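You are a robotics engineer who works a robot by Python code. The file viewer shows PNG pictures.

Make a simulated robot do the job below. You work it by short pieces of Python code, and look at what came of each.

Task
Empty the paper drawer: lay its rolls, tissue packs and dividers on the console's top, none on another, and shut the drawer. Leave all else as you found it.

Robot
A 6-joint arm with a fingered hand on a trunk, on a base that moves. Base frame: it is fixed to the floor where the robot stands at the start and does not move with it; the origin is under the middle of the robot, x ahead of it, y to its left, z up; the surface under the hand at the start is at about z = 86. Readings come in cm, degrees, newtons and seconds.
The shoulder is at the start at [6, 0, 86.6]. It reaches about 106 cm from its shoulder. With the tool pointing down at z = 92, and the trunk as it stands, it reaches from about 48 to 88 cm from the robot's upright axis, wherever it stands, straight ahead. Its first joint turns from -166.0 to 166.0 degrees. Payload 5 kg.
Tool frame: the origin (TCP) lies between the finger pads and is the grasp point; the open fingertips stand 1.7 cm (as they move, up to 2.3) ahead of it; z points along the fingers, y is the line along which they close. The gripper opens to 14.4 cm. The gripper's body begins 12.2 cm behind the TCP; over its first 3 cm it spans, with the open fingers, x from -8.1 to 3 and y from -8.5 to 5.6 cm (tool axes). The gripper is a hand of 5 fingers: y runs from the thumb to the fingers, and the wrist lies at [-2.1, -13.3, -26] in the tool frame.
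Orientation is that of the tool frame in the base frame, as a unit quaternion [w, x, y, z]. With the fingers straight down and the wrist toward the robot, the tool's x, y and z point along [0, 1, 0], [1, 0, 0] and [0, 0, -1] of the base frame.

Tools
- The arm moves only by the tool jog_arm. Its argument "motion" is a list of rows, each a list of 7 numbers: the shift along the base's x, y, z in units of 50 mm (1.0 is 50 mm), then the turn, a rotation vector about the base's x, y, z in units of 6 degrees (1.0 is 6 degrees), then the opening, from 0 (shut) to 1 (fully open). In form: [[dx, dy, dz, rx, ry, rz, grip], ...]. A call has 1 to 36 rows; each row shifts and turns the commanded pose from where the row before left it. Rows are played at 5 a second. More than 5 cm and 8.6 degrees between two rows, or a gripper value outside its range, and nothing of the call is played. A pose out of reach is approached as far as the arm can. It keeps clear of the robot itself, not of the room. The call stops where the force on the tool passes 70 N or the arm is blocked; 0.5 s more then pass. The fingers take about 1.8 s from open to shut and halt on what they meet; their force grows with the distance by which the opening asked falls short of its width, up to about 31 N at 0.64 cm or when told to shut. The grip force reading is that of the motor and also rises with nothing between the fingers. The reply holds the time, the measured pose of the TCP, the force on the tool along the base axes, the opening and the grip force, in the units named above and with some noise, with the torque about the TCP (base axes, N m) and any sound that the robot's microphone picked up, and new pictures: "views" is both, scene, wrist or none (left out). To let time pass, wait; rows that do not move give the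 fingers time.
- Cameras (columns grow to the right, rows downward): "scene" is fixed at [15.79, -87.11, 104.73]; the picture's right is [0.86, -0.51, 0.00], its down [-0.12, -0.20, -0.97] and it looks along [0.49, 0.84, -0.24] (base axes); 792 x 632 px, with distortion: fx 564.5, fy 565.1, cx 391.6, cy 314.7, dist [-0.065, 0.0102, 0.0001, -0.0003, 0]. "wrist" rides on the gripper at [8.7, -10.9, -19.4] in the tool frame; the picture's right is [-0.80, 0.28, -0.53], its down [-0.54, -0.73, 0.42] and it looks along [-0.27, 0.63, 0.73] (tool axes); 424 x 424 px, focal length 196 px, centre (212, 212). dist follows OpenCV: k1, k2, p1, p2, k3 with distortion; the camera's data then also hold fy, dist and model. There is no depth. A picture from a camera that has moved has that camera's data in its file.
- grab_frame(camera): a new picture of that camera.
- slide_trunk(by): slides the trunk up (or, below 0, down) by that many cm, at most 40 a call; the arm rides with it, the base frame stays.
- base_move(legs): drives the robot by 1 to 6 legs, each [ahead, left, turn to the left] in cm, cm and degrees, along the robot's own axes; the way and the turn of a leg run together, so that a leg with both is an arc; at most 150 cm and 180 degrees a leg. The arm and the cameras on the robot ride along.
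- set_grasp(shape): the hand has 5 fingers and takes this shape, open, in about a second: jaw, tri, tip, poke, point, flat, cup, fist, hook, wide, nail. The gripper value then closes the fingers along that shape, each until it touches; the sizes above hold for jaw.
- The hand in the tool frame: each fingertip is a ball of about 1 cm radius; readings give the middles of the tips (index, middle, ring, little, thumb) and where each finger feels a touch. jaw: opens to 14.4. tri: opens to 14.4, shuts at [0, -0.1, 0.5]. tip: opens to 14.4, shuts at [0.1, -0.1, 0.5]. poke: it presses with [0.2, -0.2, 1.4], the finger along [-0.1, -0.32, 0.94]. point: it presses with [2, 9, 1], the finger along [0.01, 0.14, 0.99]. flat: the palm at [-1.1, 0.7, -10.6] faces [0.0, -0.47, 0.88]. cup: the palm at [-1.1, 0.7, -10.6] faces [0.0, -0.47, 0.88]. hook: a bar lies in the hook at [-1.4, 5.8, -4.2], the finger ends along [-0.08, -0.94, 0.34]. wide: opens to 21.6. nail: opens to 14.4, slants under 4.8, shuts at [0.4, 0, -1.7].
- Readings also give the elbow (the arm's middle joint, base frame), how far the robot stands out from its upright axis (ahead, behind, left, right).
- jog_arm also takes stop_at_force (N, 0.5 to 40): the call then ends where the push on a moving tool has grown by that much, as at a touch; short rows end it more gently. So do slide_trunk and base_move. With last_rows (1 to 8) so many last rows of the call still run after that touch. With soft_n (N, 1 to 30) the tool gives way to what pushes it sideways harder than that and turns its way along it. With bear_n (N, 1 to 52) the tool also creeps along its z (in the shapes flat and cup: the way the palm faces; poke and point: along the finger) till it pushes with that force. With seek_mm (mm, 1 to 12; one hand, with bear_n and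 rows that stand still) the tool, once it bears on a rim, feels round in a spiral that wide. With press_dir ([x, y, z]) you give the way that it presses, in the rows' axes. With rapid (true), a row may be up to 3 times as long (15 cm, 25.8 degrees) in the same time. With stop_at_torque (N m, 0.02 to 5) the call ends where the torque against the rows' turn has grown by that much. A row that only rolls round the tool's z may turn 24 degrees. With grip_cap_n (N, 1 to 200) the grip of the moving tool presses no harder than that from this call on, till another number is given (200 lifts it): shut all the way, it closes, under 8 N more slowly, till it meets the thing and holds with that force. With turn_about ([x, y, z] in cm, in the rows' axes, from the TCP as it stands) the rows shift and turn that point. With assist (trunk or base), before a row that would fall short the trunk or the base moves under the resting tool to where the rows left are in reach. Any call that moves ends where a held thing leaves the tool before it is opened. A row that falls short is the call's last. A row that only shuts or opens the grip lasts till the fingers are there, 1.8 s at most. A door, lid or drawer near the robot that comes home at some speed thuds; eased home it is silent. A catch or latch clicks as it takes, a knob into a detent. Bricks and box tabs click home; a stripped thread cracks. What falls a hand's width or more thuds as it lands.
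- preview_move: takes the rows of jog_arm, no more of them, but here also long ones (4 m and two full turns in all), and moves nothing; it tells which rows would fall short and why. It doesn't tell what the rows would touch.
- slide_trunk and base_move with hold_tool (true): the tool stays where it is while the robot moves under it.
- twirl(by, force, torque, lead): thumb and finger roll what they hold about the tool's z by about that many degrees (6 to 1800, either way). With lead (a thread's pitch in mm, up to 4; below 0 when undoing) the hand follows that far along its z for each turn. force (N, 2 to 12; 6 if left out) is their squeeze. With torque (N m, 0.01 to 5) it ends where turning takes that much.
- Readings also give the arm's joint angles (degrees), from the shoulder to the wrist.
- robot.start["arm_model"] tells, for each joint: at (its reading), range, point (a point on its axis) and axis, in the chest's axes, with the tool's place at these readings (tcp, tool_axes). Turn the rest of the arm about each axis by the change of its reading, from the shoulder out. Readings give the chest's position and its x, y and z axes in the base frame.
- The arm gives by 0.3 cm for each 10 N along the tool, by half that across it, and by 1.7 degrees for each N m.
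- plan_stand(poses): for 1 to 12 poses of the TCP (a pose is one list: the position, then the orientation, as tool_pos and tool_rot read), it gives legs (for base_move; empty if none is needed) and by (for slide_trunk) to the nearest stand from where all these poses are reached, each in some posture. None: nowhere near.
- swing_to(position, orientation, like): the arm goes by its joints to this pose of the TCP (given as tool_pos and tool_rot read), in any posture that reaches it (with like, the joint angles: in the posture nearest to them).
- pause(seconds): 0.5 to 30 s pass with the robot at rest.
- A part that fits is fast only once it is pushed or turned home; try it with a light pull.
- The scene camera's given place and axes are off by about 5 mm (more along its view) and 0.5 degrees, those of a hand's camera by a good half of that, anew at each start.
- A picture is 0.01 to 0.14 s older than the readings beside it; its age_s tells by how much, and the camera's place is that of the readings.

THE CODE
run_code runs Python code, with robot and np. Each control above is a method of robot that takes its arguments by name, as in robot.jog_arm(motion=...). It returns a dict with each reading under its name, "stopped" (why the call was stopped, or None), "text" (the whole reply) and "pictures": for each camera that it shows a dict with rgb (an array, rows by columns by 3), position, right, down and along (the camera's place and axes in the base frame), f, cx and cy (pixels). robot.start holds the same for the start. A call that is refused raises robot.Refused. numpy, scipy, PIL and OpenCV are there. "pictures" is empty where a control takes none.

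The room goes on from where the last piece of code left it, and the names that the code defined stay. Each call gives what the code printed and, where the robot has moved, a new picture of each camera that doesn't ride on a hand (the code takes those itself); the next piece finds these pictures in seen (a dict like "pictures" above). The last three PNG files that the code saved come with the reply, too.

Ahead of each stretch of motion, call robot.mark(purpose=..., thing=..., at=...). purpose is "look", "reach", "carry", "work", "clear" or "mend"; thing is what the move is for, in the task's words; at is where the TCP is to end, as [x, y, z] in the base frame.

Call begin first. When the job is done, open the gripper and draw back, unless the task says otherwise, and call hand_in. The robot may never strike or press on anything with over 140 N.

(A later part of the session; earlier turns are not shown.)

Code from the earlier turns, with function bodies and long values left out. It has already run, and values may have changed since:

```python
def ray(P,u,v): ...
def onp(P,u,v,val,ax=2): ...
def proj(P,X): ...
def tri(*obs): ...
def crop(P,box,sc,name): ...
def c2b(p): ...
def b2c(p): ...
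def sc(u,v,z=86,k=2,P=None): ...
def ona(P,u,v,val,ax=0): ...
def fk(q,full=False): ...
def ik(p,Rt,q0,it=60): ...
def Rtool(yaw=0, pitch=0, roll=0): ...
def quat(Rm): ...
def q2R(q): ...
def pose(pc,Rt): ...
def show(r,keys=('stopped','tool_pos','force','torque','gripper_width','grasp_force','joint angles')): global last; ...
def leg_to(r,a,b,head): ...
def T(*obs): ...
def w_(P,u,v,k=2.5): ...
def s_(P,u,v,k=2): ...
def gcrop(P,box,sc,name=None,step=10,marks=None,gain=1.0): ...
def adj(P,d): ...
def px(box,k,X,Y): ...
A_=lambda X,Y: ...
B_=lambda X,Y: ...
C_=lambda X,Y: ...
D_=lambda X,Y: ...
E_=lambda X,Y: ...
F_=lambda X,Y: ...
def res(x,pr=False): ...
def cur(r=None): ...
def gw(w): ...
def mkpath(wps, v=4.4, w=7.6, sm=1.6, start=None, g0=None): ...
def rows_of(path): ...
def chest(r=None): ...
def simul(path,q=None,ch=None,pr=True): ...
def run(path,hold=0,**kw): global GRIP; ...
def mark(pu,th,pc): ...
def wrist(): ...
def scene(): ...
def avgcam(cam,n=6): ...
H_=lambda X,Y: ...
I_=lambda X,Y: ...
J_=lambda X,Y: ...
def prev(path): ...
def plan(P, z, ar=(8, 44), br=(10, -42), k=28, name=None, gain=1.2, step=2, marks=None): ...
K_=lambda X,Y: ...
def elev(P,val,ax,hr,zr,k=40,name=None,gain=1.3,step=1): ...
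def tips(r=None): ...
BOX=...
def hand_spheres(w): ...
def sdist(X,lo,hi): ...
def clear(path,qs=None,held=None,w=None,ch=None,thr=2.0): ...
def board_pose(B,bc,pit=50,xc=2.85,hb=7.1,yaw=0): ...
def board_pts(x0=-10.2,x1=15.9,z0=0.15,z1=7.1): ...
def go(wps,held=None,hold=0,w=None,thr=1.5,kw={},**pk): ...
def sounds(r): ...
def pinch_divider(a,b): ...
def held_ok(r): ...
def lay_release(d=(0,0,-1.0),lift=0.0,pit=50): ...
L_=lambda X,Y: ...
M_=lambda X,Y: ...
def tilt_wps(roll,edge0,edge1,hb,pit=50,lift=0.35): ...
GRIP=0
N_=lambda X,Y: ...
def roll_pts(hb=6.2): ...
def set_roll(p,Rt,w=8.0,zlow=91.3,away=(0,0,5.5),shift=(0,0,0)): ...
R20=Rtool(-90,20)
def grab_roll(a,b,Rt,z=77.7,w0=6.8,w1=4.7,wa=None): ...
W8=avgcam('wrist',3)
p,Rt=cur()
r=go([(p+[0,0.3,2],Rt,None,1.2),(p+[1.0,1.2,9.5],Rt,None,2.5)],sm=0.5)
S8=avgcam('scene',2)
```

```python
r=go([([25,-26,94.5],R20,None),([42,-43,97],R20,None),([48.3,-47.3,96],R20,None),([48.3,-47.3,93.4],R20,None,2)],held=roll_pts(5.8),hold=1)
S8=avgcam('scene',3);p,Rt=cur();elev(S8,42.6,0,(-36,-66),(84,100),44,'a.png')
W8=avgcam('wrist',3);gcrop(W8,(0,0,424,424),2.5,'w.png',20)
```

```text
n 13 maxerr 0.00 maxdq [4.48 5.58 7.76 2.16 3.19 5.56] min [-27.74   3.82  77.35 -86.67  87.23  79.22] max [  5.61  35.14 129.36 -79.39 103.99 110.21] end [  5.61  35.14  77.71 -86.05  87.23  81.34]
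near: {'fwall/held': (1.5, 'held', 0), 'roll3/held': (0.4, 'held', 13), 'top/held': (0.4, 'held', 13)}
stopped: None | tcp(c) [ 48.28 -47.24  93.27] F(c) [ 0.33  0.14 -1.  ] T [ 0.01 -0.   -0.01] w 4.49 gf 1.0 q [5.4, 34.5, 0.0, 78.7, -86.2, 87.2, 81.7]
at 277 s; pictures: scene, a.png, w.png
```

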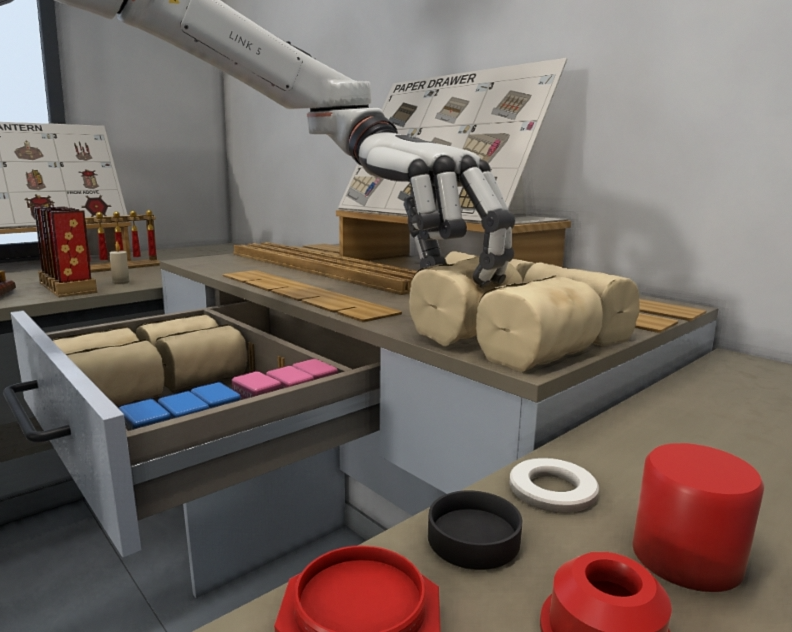

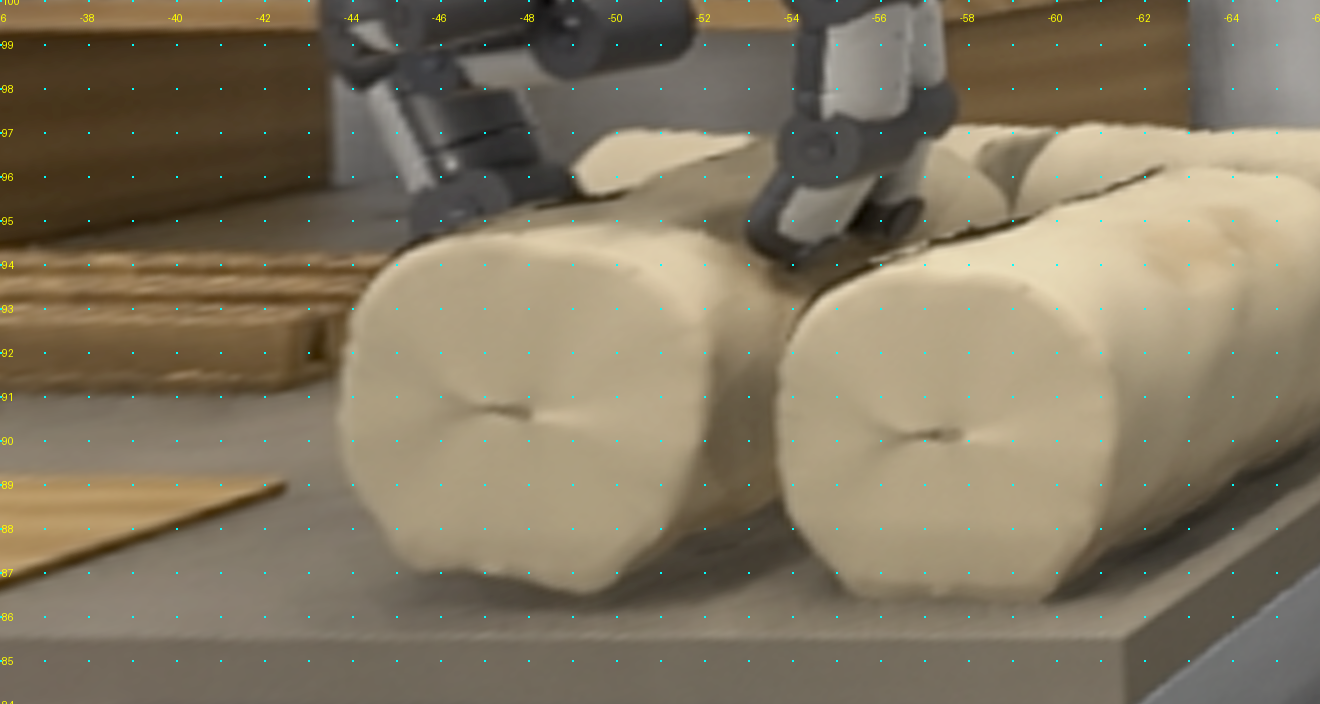

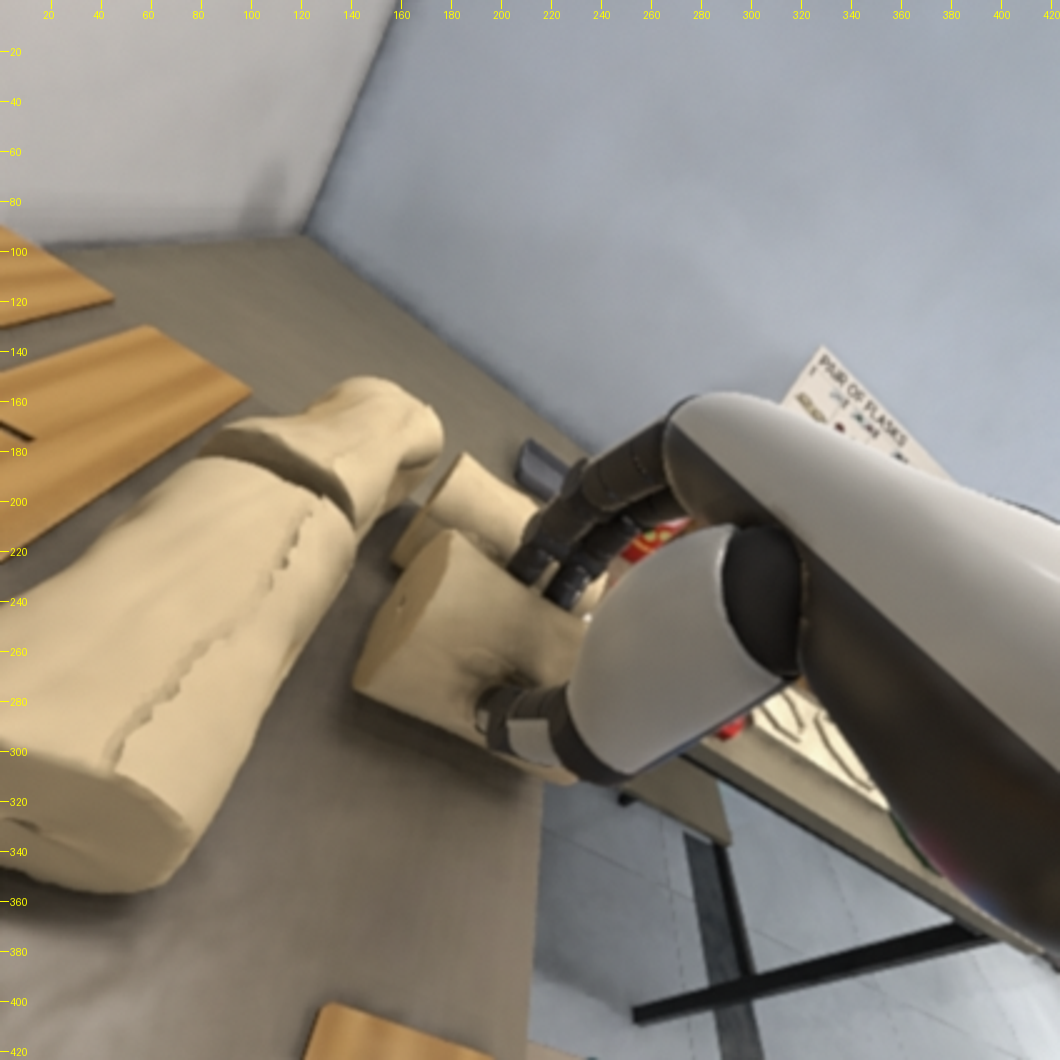

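```python
r=set_roll([48.7,-47.9],R20,w=7.4,zlow=91.6,away=(0,1.2,5.8),shift=(0,0.3,0))
S8=avgcam('scene',3);elev(S8,42.6,0,(-36,-66),(84,100),44,'a.png')
BOX['roll4']=([42.8,-52.8,86],[55,-44.3,94])
R15=Rtool(-90,15)
mark('reach','roll',[32.6,-8.7,78])
r=go([([42,-36,98],R20,None),([33,-9.5,90],R15,gw(7.4)),([32.6,-7.0,84],R15,None)],hold=1)
print(tips()[[0,1,4]])
W8=avgcam('wrist',3);plan(W8,79.0,name='b.png',marks=tips()[[0,1,4]],ar=(10,42),br=(10,-24),k=28)
```

```text
stopped: stopped in row 5: the force on the tool changed by as much as was asked; the commanded pose now lies on the row's line, as far along as the tool got | tcp(c) [ 48.51 -47.86  92.02] F(c) [0.17 0.88 2.  ] T [ 0.05  0.03 -0.03] w 4.6 gf 3.4 q [6.0, 36.2, 0.0, 77.8, -85.7, 86.4, 82.7]
n 7 maxerr 0.01 maxdq [0.32 0.87 1.16 0.17 1.61 2.2 ] min [  4.61  33.07  74.48 -86.29  86.44  75.41] max [  5.97  36.08  78.09 -85.88  92.14  82.91] end [  4.61  33.07  74.48 -86.29  92.14  75.41]
near: {'roll3': (0.4, 'h16', 3)}
stopped: None | tcp(c) [ 48.72 -46.09  97.65] F(c) [ 0.67  0.28 -0.3 ] T [ 0.05 -0.03  0.02] w 7.4 gf 0.1 q [4.5, 33.2, 0.0, 74.3, -86.2, 92.1, 75.4]
n 13 maxerr 0.02 maxdq [4.   3.8  5.52 2.04 2.54 4.06] min [-34.92  20.87  74.08 -87.38  92.41  75.44] max [  4.35  33.48  97.13 -75.2  112.3  104.12] end [-34.92  31.26  95.59 -75.2  108.85 104.12]
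near: {}
stopped: None | tcp(c) [32.57 -7.19 84.04] F(c) [ 0.1  -0.02 -0.5 ] T [ 0.01 -0.   -0.02] w 7.41 gf 0.2 q [-34.6, 30.8, 0.0, 96.2, -75.3, 108.2, 104.3]
[[ 33.93 -11.87  84.65]
 [ 31.32 -11.9   84.62]
 [ 32.57  -2.67  82.37]]
at 285 s; pictures: scene, a.png, b.png
```

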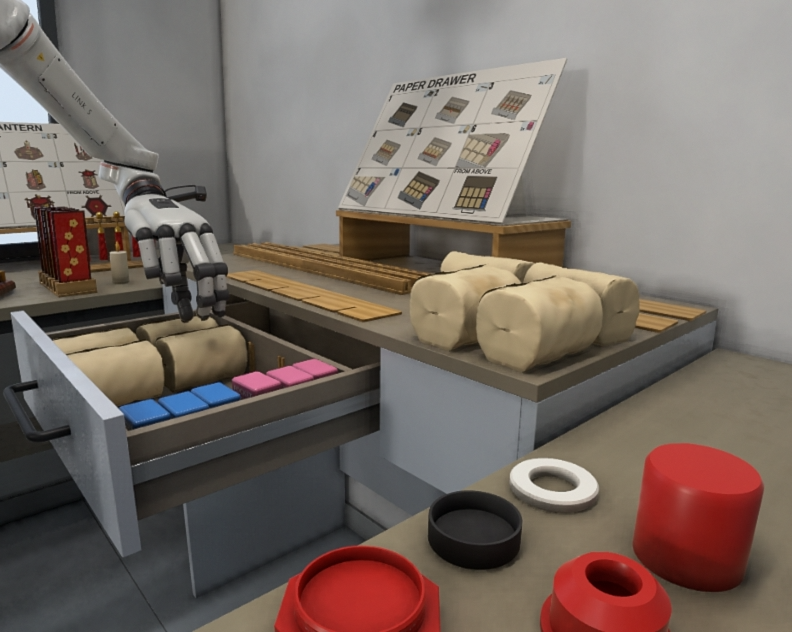

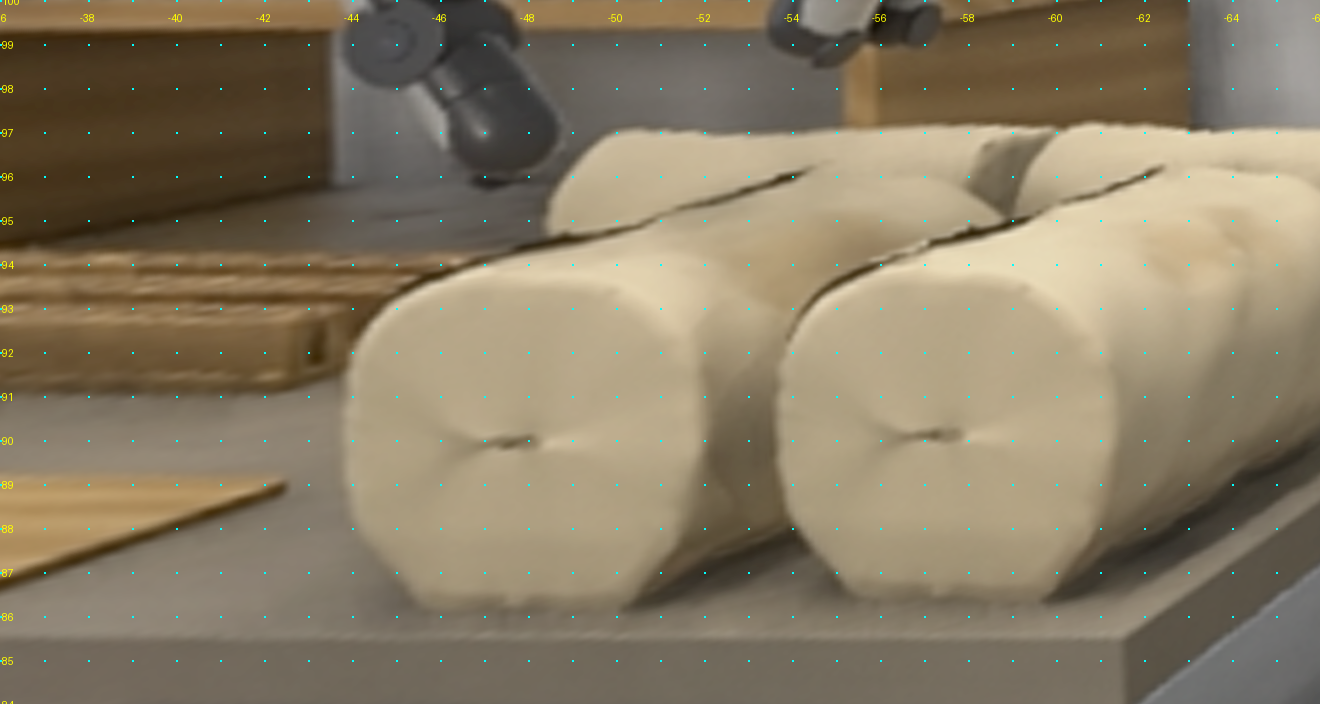

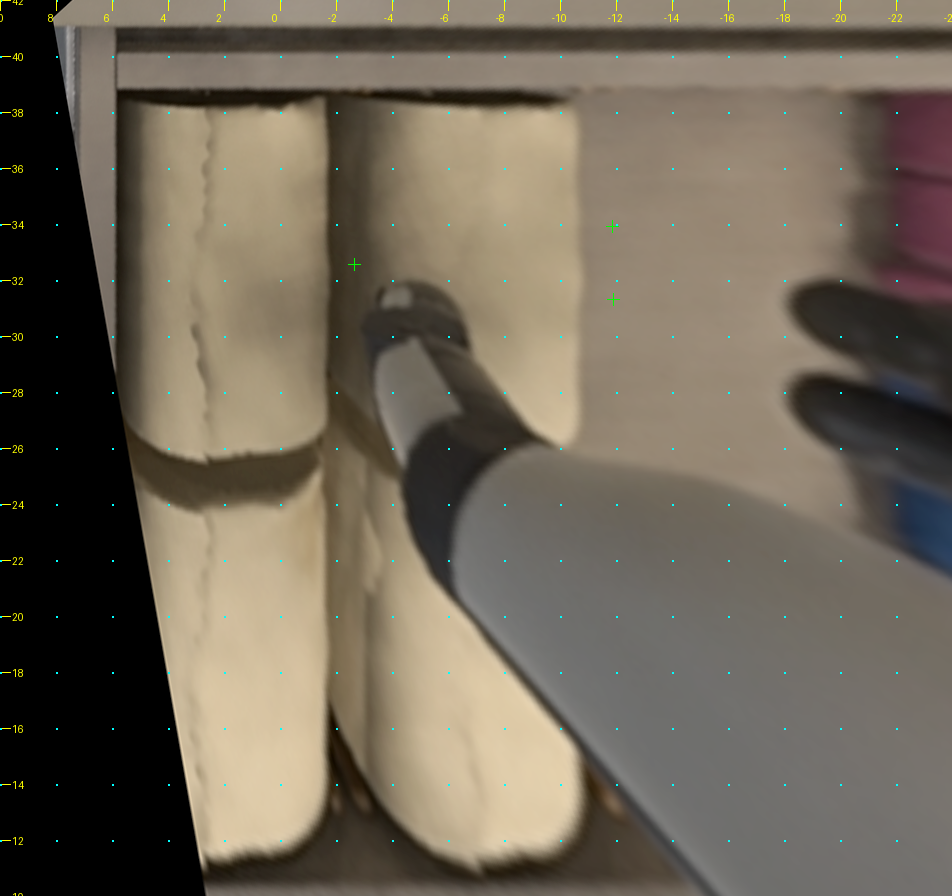

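```python
def grab_slant(a,b0,b1,Rt,z=77.9,w0=7.4,w1=4.7):
    r=run(mkpath([([a,b0,81],Rt,gw(w0),1.6),([a,b1,z],Rt,None,0.5)],sm=0.5),stop_at_force=12);print(tips()[[0,1,4]])
    r=robot.jog_arm(motion=[[0,0,0,0,0,0,gw(w1)]]*4,grip_cap_n=9);globals()['GRIP']=gw(w1);show(r);print(r['fingertips'],r.get('touch'))
    return r
r=grab_slant(32.6,-7.2,-8.0,R15)
p,Rt=cur();mark('carry','roll',[56.9,-30.2,92])
r=go([(p+[0,-0.5,2],Rt,None,1.2),(p+[-0.5,-2,9.5],Rt,None,2.5)],sm=0.5);print(r['fingertips'])
S8=avgcam('scene',2);gcrop(S8,(40,240,360,430),4,'b.png',20,gain=1.3)
```

```text
stopped: None | tcp(c) [32.39 -8.08 78.13] F(c) [-0.05  1.33  4.7 ] T [ 0.26 -0.01  0.02] w 7.41 gf 0.1 q [-33.9, 35.5, 0.0, 98.4, -72.0, 100.1, 112.2]
[[ 33.76 -12.76  78.71]
 [ 31.15 -12.8   78.68]
 [ 32.39  -3.56  76.49]]
stopped: None | tcp(c) [32.46 -8.07 77.98] F(c) [-0.43  2.53  3.8 ] T [0.12 0.02 0.01] w 4.66 gf 5.7 q [-34.0, 35.8, 0.0, 98.2, -72.2, 100.4, 112.1]
[[1.21, 3.25, 0.47], [-1.27, 3.33, 0.49], [-3.55, -0.87, -9.2], [-5.26, -0.9, -9.91], [0.0, -3.35, 0.44]] None
n 6 maxerr 0.01 maxdq [0.3  2.42 0.38 1.11 2.07 2.64] min [-33.86  24.99  98.36 -76.67 100.21 101.02] max [-32.4   35.56  99.61 -72.12 108.84 112.14] end [-32.4   24.99  99.57 -76.67 108.84 101.02]
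near: {}
stopped: None | tcp(c) [ 32.11 -10.07  87.5 ] F(c) [-0.45  0.29 -1.2 ] T [-0.   -0.02  0.01] w 4.82 gf 3.5 q [-32.5, 25.2, 0.0, 99.5, -76.8, 108.9, 101.1]
[[1.19, 3.33, 0.68], [-1.33, 3.25, 0.58], [-3.49, -0.91, -8.35], [-5.12, -1.11, -9.23], [-0.03, -3.75, 0.39]]
at 293 s; pictures: scene, b.png
```

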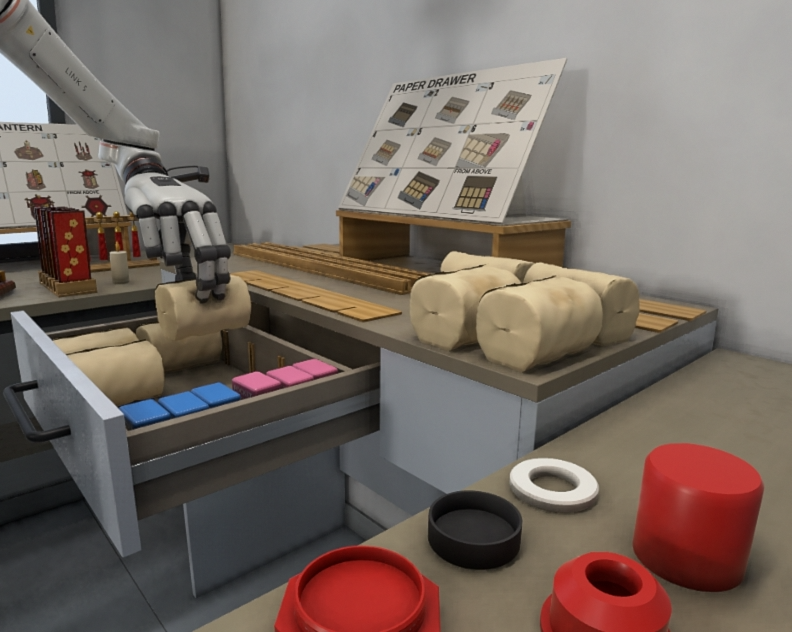

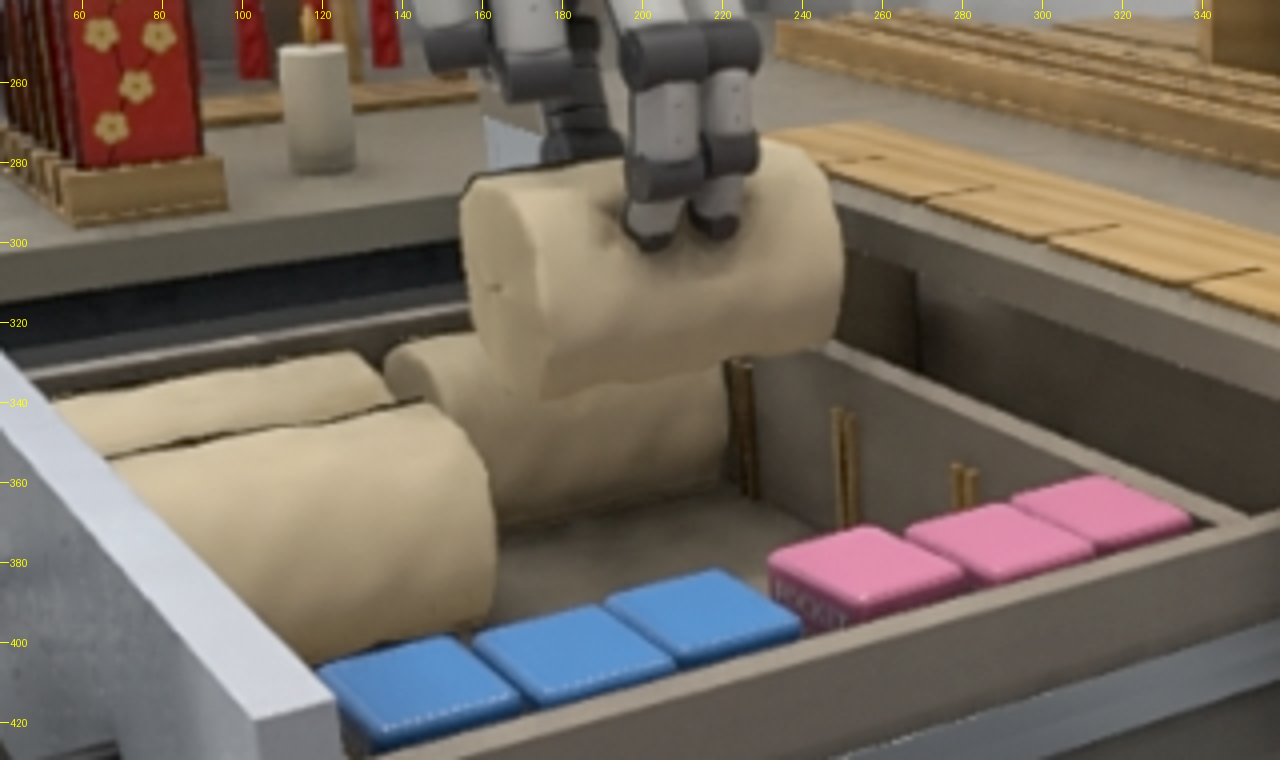

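```python
import inspect
print(cur(), GRIP)
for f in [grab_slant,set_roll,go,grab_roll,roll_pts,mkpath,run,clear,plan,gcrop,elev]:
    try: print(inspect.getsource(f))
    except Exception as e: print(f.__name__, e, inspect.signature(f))
print(BOX)
P=avgcam('scene',4)
gcrop(P,(0,0,792,632),1.6,'s.png')
```

```text
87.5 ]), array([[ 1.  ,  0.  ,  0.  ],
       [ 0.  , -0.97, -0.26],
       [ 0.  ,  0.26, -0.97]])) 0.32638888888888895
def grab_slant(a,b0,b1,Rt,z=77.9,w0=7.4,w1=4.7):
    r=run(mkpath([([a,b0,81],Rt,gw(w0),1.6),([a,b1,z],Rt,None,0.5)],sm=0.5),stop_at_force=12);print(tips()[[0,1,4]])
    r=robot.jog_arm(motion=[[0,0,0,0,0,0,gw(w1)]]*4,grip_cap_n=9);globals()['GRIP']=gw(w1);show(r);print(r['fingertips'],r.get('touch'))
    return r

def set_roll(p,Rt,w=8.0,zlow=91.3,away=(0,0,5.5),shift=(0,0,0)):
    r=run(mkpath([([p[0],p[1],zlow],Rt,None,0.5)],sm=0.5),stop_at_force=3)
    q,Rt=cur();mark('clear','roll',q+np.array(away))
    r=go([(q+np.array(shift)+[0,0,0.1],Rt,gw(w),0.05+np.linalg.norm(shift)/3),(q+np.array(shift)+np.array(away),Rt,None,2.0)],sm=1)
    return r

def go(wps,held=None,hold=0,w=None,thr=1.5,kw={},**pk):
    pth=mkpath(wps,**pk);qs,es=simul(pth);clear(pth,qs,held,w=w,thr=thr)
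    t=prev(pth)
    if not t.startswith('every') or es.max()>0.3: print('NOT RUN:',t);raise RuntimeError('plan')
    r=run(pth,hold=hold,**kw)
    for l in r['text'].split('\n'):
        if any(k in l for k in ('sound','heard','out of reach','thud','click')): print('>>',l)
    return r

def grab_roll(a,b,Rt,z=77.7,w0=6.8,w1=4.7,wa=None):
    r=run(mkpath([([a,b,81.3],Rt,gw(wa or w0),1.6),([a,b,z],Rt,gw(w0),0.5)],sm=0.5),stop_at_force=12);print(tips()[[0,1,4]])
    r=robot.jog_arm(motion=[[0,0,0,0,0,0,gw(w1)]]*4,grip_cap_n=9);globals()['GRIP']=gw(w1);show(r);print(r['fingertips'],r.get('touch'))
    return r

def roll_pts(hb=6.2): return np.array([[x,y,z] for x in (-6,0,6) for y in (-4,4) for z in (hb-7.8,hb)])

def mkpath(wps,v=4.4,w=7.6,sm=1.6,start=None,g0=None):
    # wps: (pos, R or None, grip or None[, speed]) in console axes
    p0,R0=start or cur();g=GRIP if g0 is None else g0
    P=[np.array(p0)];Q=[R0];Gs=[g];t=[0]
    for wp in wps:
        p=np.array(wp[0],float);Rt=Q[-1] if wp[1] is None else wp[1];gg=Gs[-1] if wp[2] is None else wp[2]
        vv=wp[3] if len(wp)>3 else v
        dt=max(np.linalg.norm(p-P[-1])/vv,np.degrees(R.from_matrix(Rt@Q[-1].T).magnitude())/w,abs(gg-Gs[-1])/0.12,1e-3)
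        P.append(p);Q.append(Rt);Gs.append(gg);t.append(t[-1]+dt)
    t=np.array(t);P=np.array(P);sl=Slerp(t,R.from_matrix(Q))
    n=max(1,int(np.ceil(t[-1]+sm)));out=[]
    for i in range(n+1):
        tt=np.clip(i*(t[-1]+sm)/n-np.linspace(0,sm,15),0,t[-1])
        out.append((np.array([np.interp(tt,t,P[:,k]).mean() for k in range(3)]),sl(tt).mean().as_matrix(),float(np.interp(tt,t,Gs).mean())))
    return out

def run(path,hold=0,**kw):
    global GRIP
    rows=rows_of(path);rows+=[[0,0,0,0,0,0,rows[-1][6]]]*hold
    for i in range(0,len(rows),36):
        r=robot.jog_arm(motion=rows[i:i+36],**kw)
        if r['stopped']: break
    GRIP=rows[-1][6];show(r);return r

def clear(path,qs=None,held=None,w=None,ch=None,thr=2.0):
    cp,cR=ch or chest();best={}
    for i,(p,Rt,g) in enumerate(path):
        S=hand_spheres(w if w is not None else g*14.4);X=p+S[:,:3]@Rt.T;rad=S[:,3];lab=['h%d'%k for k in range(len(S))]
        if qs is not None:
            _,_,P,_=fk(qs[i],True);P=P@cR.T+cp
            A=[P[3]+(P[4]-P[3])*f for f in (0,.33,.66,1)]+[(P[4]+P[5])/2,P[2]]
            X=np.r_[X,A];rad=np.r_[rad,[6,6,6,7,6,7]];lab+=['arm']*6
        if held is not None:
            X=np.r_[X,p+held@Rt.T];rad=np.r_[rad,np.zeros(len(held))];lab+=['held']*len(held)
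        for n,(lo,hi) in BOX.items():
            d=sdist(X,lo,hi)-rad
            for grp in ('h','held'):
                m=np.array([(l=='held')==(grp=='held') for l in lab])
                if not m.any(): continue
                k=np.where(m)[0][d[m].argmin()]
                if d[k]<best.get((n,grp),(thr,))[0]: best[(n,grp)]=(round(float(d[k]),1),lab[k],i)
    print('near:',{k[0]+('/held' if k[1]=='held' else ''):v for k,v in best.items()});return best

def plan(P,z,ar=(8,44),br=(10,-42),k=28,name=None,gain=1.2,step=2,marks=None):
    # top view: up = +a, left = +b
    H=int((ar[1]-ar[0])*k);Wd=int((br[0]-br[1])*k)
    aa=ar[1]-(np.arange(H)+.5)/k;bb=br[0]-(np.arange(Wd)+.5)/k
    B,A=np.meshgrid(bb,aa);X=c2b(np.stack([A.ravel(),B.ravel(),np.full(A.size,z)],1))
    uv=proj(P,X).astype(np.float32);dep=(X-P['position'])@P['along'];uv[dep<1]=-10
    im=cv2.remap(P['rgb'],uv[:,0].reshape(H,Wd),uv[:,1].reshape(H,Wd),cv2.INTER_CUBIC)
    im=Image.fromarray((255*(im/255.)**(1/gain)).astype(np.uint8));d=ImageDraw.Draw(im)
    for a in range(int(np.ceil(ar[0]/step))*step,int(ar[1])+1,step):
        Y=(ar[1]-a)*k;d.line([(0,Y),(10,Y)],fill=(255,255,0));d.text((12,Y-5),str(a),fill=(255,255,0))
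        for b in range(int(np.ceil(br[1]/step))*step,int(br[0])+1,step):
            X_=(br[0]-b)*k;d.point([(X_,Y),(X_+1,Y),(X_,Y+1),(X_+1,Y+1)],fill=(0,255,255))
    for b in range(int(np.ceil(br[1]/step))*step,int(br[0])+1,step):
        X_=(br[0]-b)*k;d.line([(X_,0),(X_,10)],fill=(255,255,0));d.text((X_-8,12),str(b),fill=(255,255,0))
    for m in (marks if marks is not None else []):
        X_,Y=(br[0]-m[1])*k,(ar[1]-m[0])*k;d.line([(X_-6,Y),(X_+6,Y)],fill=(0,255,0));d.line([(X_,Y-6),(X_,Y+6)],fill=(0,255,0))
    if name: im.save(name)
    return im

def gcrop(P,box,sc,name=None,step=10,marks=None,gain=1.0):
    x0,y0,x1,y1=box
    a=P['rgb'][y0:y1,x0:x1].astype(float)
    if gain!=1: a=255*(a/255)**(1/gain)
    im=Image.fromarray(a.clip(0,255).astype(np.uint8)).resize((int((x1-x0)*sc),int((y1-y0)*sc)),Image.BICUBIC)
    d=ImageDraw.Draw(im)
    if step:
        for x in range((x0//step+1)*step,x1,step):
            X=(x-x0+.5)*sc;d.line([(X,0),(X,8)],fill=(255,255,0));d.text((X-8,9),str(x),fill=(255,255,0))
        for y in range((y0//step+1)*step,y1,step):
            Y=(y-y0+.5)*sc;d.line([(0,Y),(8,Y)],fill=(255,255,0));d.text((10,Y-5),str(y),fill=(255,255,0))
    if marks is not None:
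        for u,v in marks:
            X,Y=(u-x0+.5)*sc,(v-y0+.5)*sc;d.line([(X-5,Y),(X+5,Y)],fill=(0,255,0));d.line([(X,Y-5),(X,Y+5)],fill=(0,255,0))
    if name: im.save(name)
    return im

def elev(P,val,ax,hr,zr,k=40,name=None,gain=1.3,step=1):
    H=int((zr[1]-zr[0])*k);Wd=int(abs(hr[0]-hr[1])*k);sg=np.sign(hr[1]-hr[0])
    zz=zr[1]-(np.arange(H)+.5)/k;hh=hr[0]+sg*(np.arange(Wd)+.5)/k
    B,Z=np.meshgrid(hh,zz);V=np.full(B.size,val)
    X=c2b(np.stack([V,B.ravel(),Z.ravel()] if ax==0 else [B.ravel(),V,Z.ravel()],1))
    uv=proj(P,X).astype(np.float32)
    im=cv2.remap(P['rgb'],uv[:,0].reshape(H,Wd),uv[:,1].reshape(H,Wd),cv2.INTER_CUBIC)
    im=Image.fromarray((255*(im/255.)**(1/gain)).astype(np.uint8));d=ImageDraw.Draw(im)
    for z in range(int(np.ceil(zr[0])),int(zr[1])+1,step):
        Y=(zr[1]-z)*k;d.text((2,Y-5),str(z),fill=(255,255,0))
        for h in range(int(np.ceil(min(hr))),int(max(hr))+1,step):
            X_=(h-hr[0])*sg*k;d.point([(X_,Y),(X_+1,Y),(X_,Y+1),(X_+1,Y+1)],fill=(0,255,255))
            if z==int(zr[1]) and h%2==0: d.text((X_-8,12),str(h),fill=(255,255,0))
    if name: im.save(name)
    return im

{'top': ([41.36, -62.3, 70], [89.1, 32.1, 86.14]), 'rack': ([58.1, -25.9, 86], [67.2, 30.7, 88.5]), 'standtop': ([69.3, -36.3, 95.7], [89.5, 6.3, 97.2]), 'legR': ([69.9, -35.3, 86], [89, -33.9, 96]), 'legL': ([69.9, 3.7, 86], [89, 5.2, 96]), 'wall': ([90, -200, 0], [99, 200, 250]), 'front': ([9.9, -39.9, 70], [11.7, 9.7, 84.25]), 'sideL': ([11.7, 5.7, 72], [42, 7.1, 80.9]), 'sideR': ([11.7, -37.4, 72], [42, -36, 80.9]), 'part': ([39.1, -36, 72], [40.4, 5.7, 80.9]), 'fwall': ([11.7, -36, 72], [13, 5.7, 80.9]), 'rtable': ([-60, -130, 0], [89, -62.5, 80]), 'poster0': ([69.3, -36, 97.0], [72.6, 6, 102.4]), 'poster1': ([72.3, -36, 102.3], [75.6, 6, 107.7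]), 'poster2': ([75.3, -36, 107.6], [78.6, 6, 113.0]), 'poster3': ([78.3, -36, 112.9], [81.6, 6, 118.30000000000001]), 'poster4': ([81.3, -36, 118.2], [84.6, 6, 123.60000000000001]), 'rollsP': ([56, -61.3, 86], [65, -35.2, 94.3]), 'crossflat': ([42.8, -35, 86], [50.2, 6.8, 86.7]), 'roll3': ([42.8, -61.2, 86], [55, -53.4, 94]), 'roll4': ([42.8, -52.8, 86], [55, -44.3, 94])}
at 294 s; pictures: s.png
```

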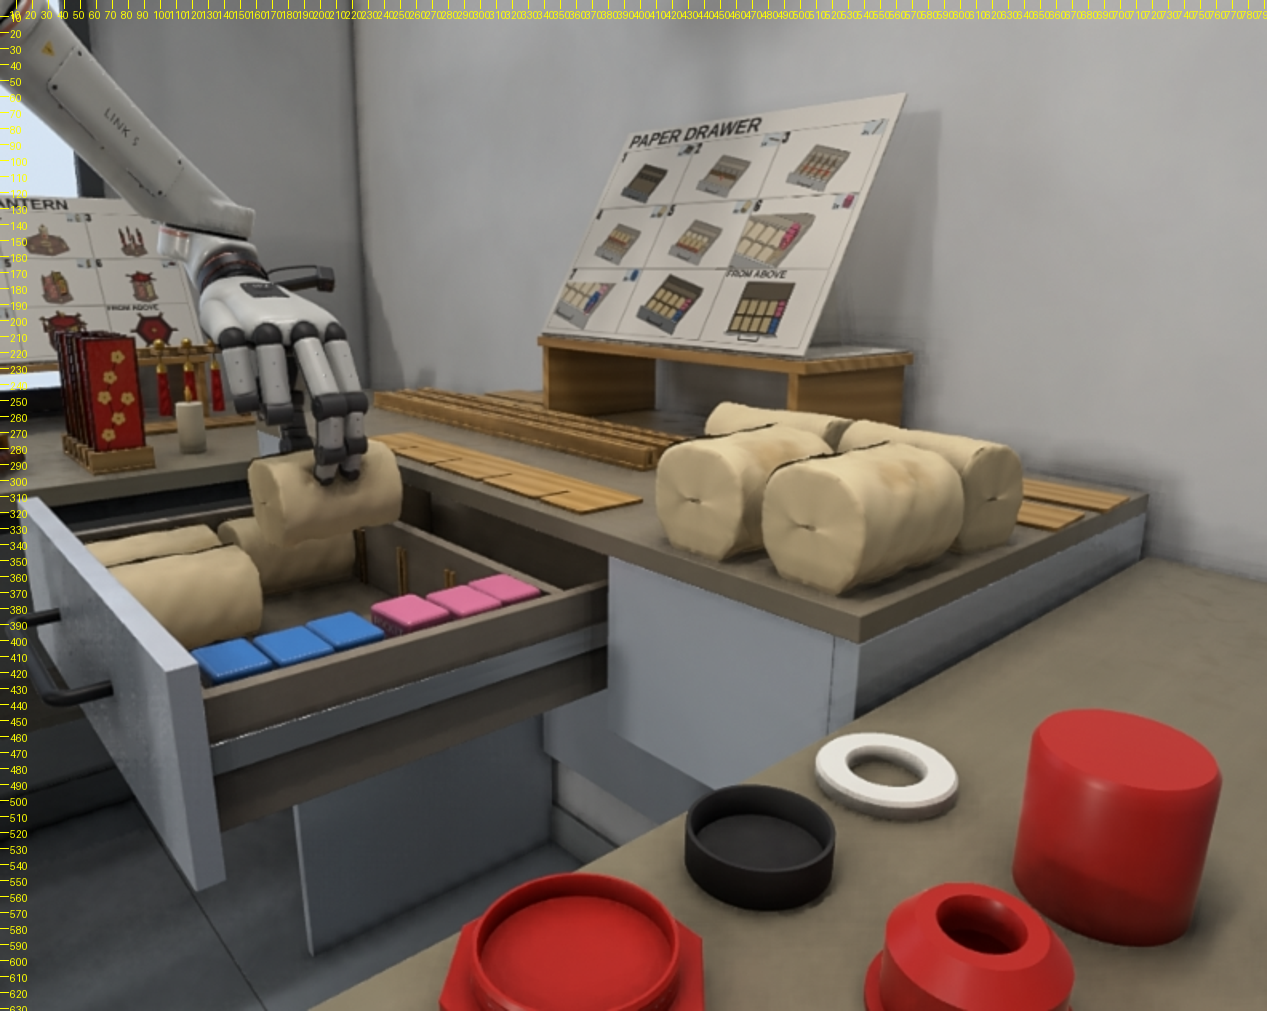

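```python
mark('carry','roll',[56.9,-30.2,91.8])
r=go([([33.5,-12,95.5],R15,None,3.0),([46,-25,97.5],R15,None),([56.9,-30.1,97],R15,None,3.0),([56.9,-30.1,95.8],R15,None,1.5)],held=roll_pts(),w=4.7,sm=2)
P=avgcam('scene',4);W=avgcam('wrist',4)
gcrop(P,(330,180,660,380),3.5,'s.png',gain=1.2);gcrop(W,(0,0,424,424),2.4,'w.png',step=20,gain=1.2)
plan(W,88.5,ar=(44,72),br=(-16,-44),name='p.png')
```

```text
n 14 maxerr 0.01 maxdq [4.02 5.33 8.61 2.17 3.07 4.55] min [-32.38  21.19  42.45 -88.83 109.04  61.03] max [ -7.42  52.47  99.27 -76.86 116.37 100.85] end [ -7.42  52.47  42.75 -88.61 113.24  61.55]
near: {'part/held': (0.9, 'held', 1), 'rollsP/held': (-0.4, 'held', 14)}
stopped: None | tcp(c) [ 56.64 -30.09  95.88] F(c) [-0.41 -0.53 -1.3 ] T [ 0.01 -0.   -0.01] w 4.54 gf 0.7 q [-7.6, 51.9, 0.0, 43.8, -88.6, 113.2, 62.2]
at 298 s; pictures: scene, s.png, w.png, p.png
```

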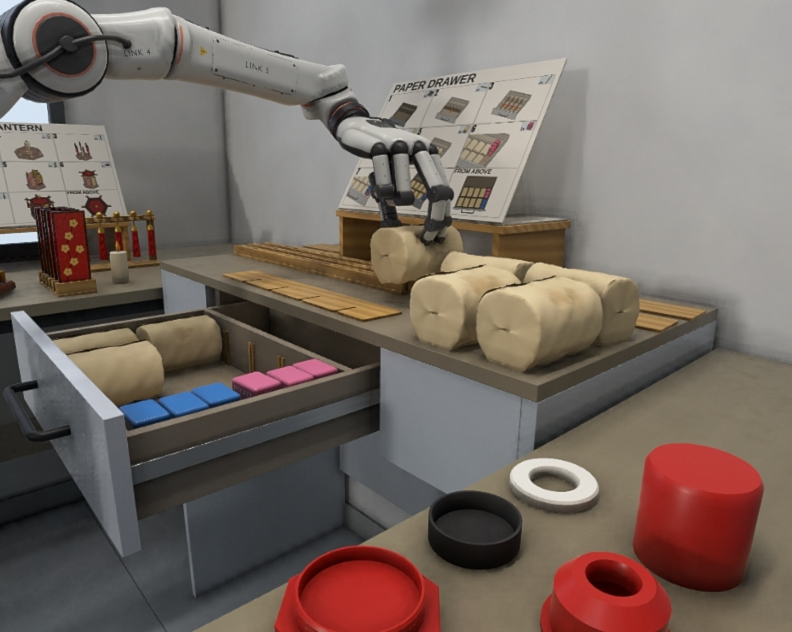

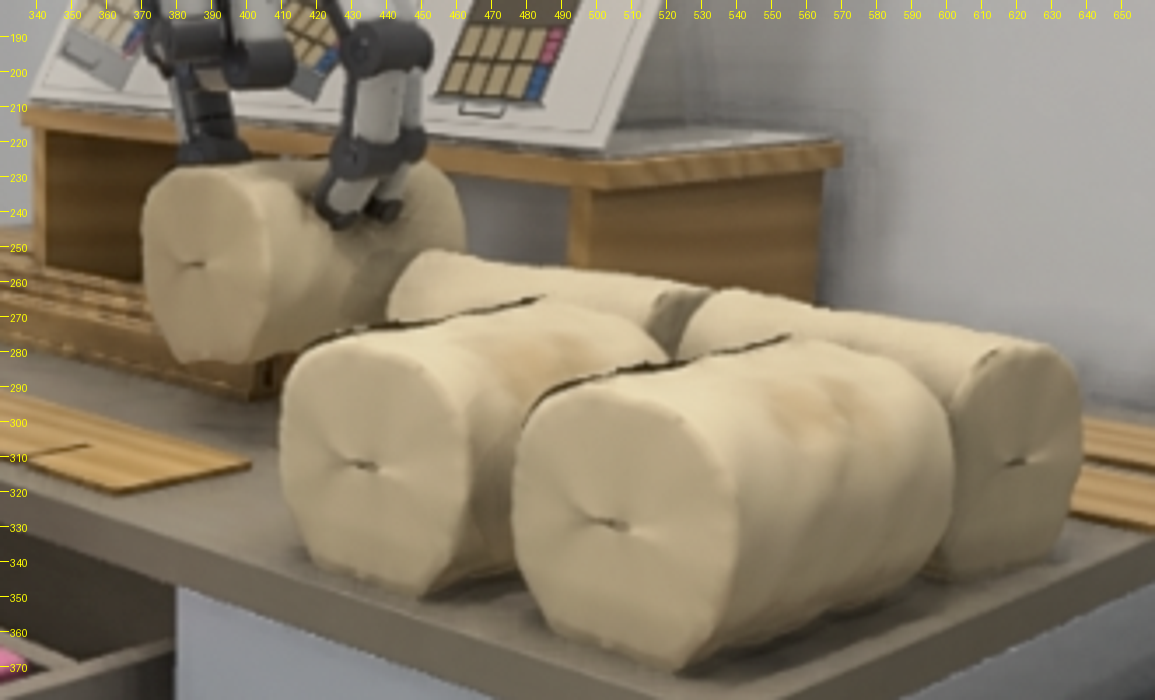

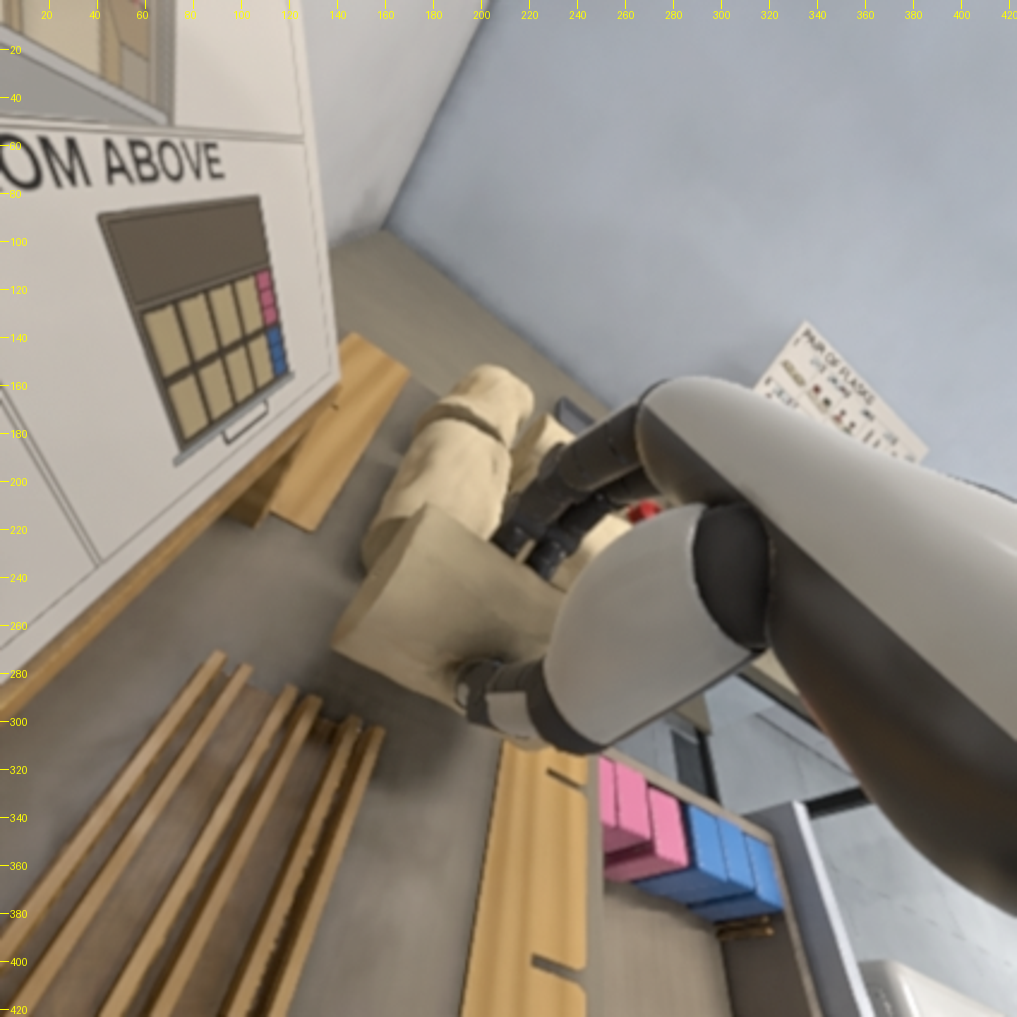

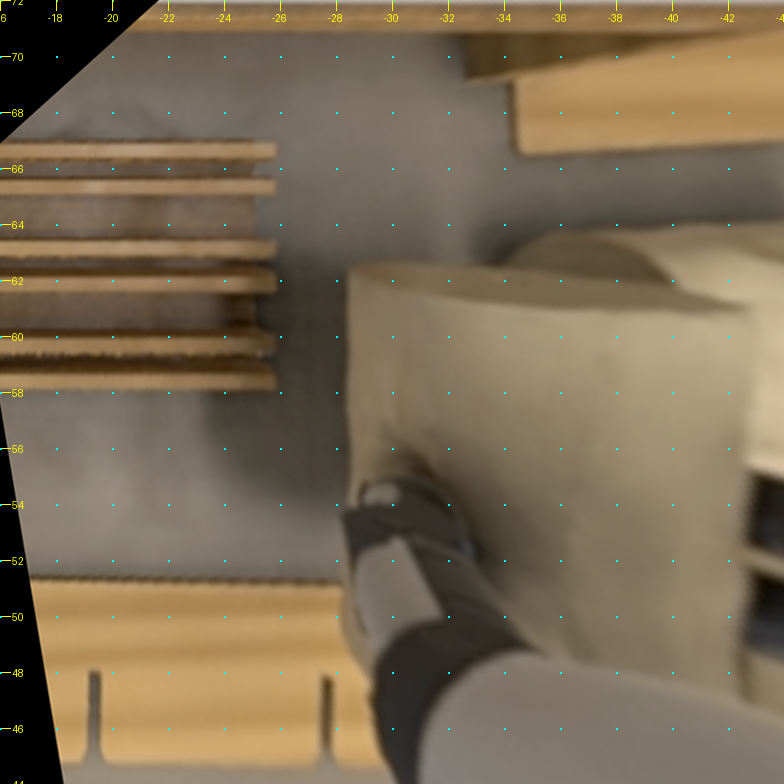

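```python
for a in (50,50.5,51,51.5): print(a, ona(P,(385,255.5),a), ona(P,(370,250),a),ona(P,(406,255),a),ona(P,(388,283),a))
plan(W,93,ar=(44,72),br=(-16,-44),name='p.png');plan(W,86.2,ar=(44,72),br=(-16,-44),name='p2.png')
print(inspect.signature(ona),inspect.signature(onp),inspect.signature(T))
```

```text
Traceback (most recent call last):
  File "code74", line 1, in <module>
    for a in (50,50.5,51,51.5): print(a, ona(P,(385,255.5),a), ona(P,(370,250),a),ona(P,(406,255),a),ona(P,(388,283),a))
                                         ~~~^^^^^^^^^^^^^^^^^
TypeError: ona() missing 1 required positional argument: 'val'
at 298 s; pictures: none, as the robot has not moved
```

```python
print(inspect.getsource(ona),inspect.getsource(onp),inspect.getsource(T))
for a in (50,50.5,51,51.5): print(a, ona(P,385,255.5,a), ona(P,370,250,a),ona(P,406,255,a),ona(P,388,283,a))
plan(W,93,ar=(44,72),br=(-16,-44),name='p.png');plan(W,86.2,ar=(44,72),br=(-16,-44),name='p2.png')
```

```text
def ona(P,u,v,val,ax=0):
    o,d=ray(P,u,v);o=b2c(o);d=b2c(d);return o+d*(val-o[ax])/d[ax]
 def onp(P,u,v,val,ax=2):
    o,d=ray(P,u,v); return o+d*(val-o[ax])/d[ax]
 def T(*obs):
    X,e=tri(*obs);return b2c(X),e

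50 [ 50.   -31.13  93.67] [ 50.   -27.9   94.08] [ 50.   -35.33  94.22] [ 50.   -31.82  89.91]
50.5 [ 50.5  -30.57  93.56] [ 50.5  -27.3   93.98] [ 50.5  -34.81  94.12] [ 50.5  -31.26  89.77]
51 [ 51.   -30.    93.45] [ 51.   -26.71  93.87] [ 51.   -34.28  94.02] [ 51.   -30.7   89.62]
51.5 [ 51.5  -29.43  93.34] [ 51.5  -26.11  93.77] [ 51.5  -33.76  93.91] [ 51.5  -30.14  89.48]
at 298 s; pictures: p.png, p2.png
```

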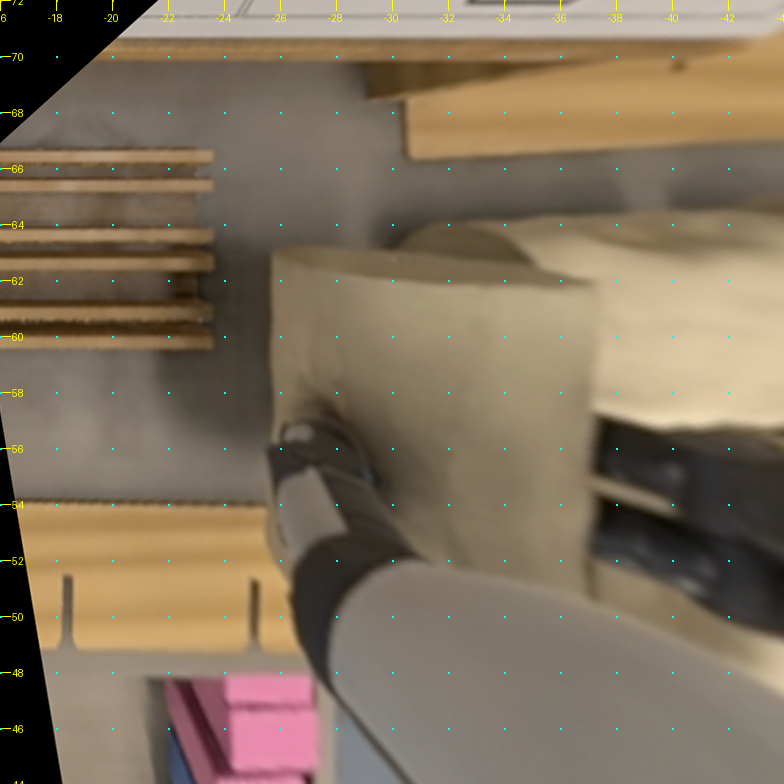

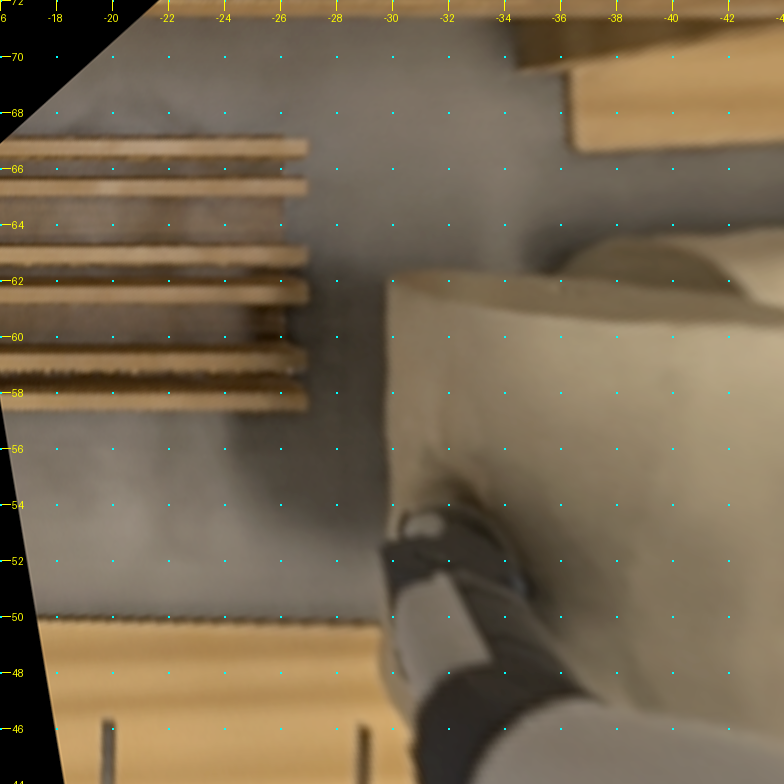

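```python
mark('carry','roll',[57.3,-30.2,92.1])
r=run(mkpath([([57.4,-30.2,93.6],R15,None,1.2),([57.4,-30.2,91.9],R15,None,0.5)],sm=0.5),stop_at_force=3)
q,Rt=cur();mark('clear','roll',q+np.array([0,1.5,5.8]))
r=go([(q+np.array([0,0.3,0.1]),R15,gw(7.4),0.15),(q+np.array([0,1.5,5.8]),R15,None,2.0)],sm=1)
BOX['roll5']=([51,-34.5,86],[63.5,-26.3,94])
mark('reach','roll',[19.3,-8,77.9])
r=go([([45,-22,98.5],R15,None),([22,-8,91],R15,None),([19.3,-7.2,85.5],R15,None,2.5)],sm=2,w=7.4)
P=avgcam('scene',4);W=avgcam('wrist',4)
gcrop(P,(330,180,660,380),3.5,'s.png',gain=1.2);gcrop(W,(0,0,424,424),2.4,'w.png',step=20,gain=1.2)
plan(W,79,ar=(8,42),br=(10,-22),name='p.png')
```

```text
stopped: stopped in row 6: the force on the tool changed by as much as was asked; the commanded pose now lies on the row's line, as far along as the tool got | tcp(c) [ 57.4  -30.05  92.07] F(c) [ 0.79 -0.15  2.  ] T [-0.03 -0.01  0.01] w 4.54 gf 1.0 q [-7.5, 53.9, 0.0, 45.4, -86.6, 109.3, 66.7]
n 7 maxerr 0.02 maxdq [0.28 0.41 3.02 1.63 2.73 3.36] min [ -8.69  53.54  35.96 -91.87 109.09  55.7 ] max [ -7.51  54.65  45.99 -86.51 118.89  66.92] end [ -8.69  54.65  35.96 -91.87 118.89  55.7 ]
near: {'rollsP': (-0.0, 'h16', 3), 'rack': (1.4, 'h7', 2)}
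stopped: None | tcp(c) [ 57.44 -28.65  97.7 ] F(c) [-0.1   0.02 -0.2 ] T [-0.02 -0.01  0.  ] w 7.44 gf 0.0 q [-8.6, 55.3, 0.0, 35.1, -92.2, 119.3, 55.3]
n 15 maxerr 0.01 maxdq [ 4.08  7.19 11.54  2.34  2.68  5.74] min [-44.11  13.37  35.06 -92.08 108.92  55.13] max [ -8.56  55.26 116.44 -69.44 119.45 112.95] end [-44.11  15.73 116.44 -69.44 108.92 112.95]
near: {}
stopped: None | tcp(c) [19.42 -7.22 85.52] F(c) [-0.26  0.25 -0.6 ] T [ 0.02 -0.01 -0.03] w 7.43 gf 0.1 q [-44.0, 16.2, 0.0, 116.0, -69.7, 109.0, 112.7]
at 307 s; pictures: scene, s.png, w.png, p.png
```

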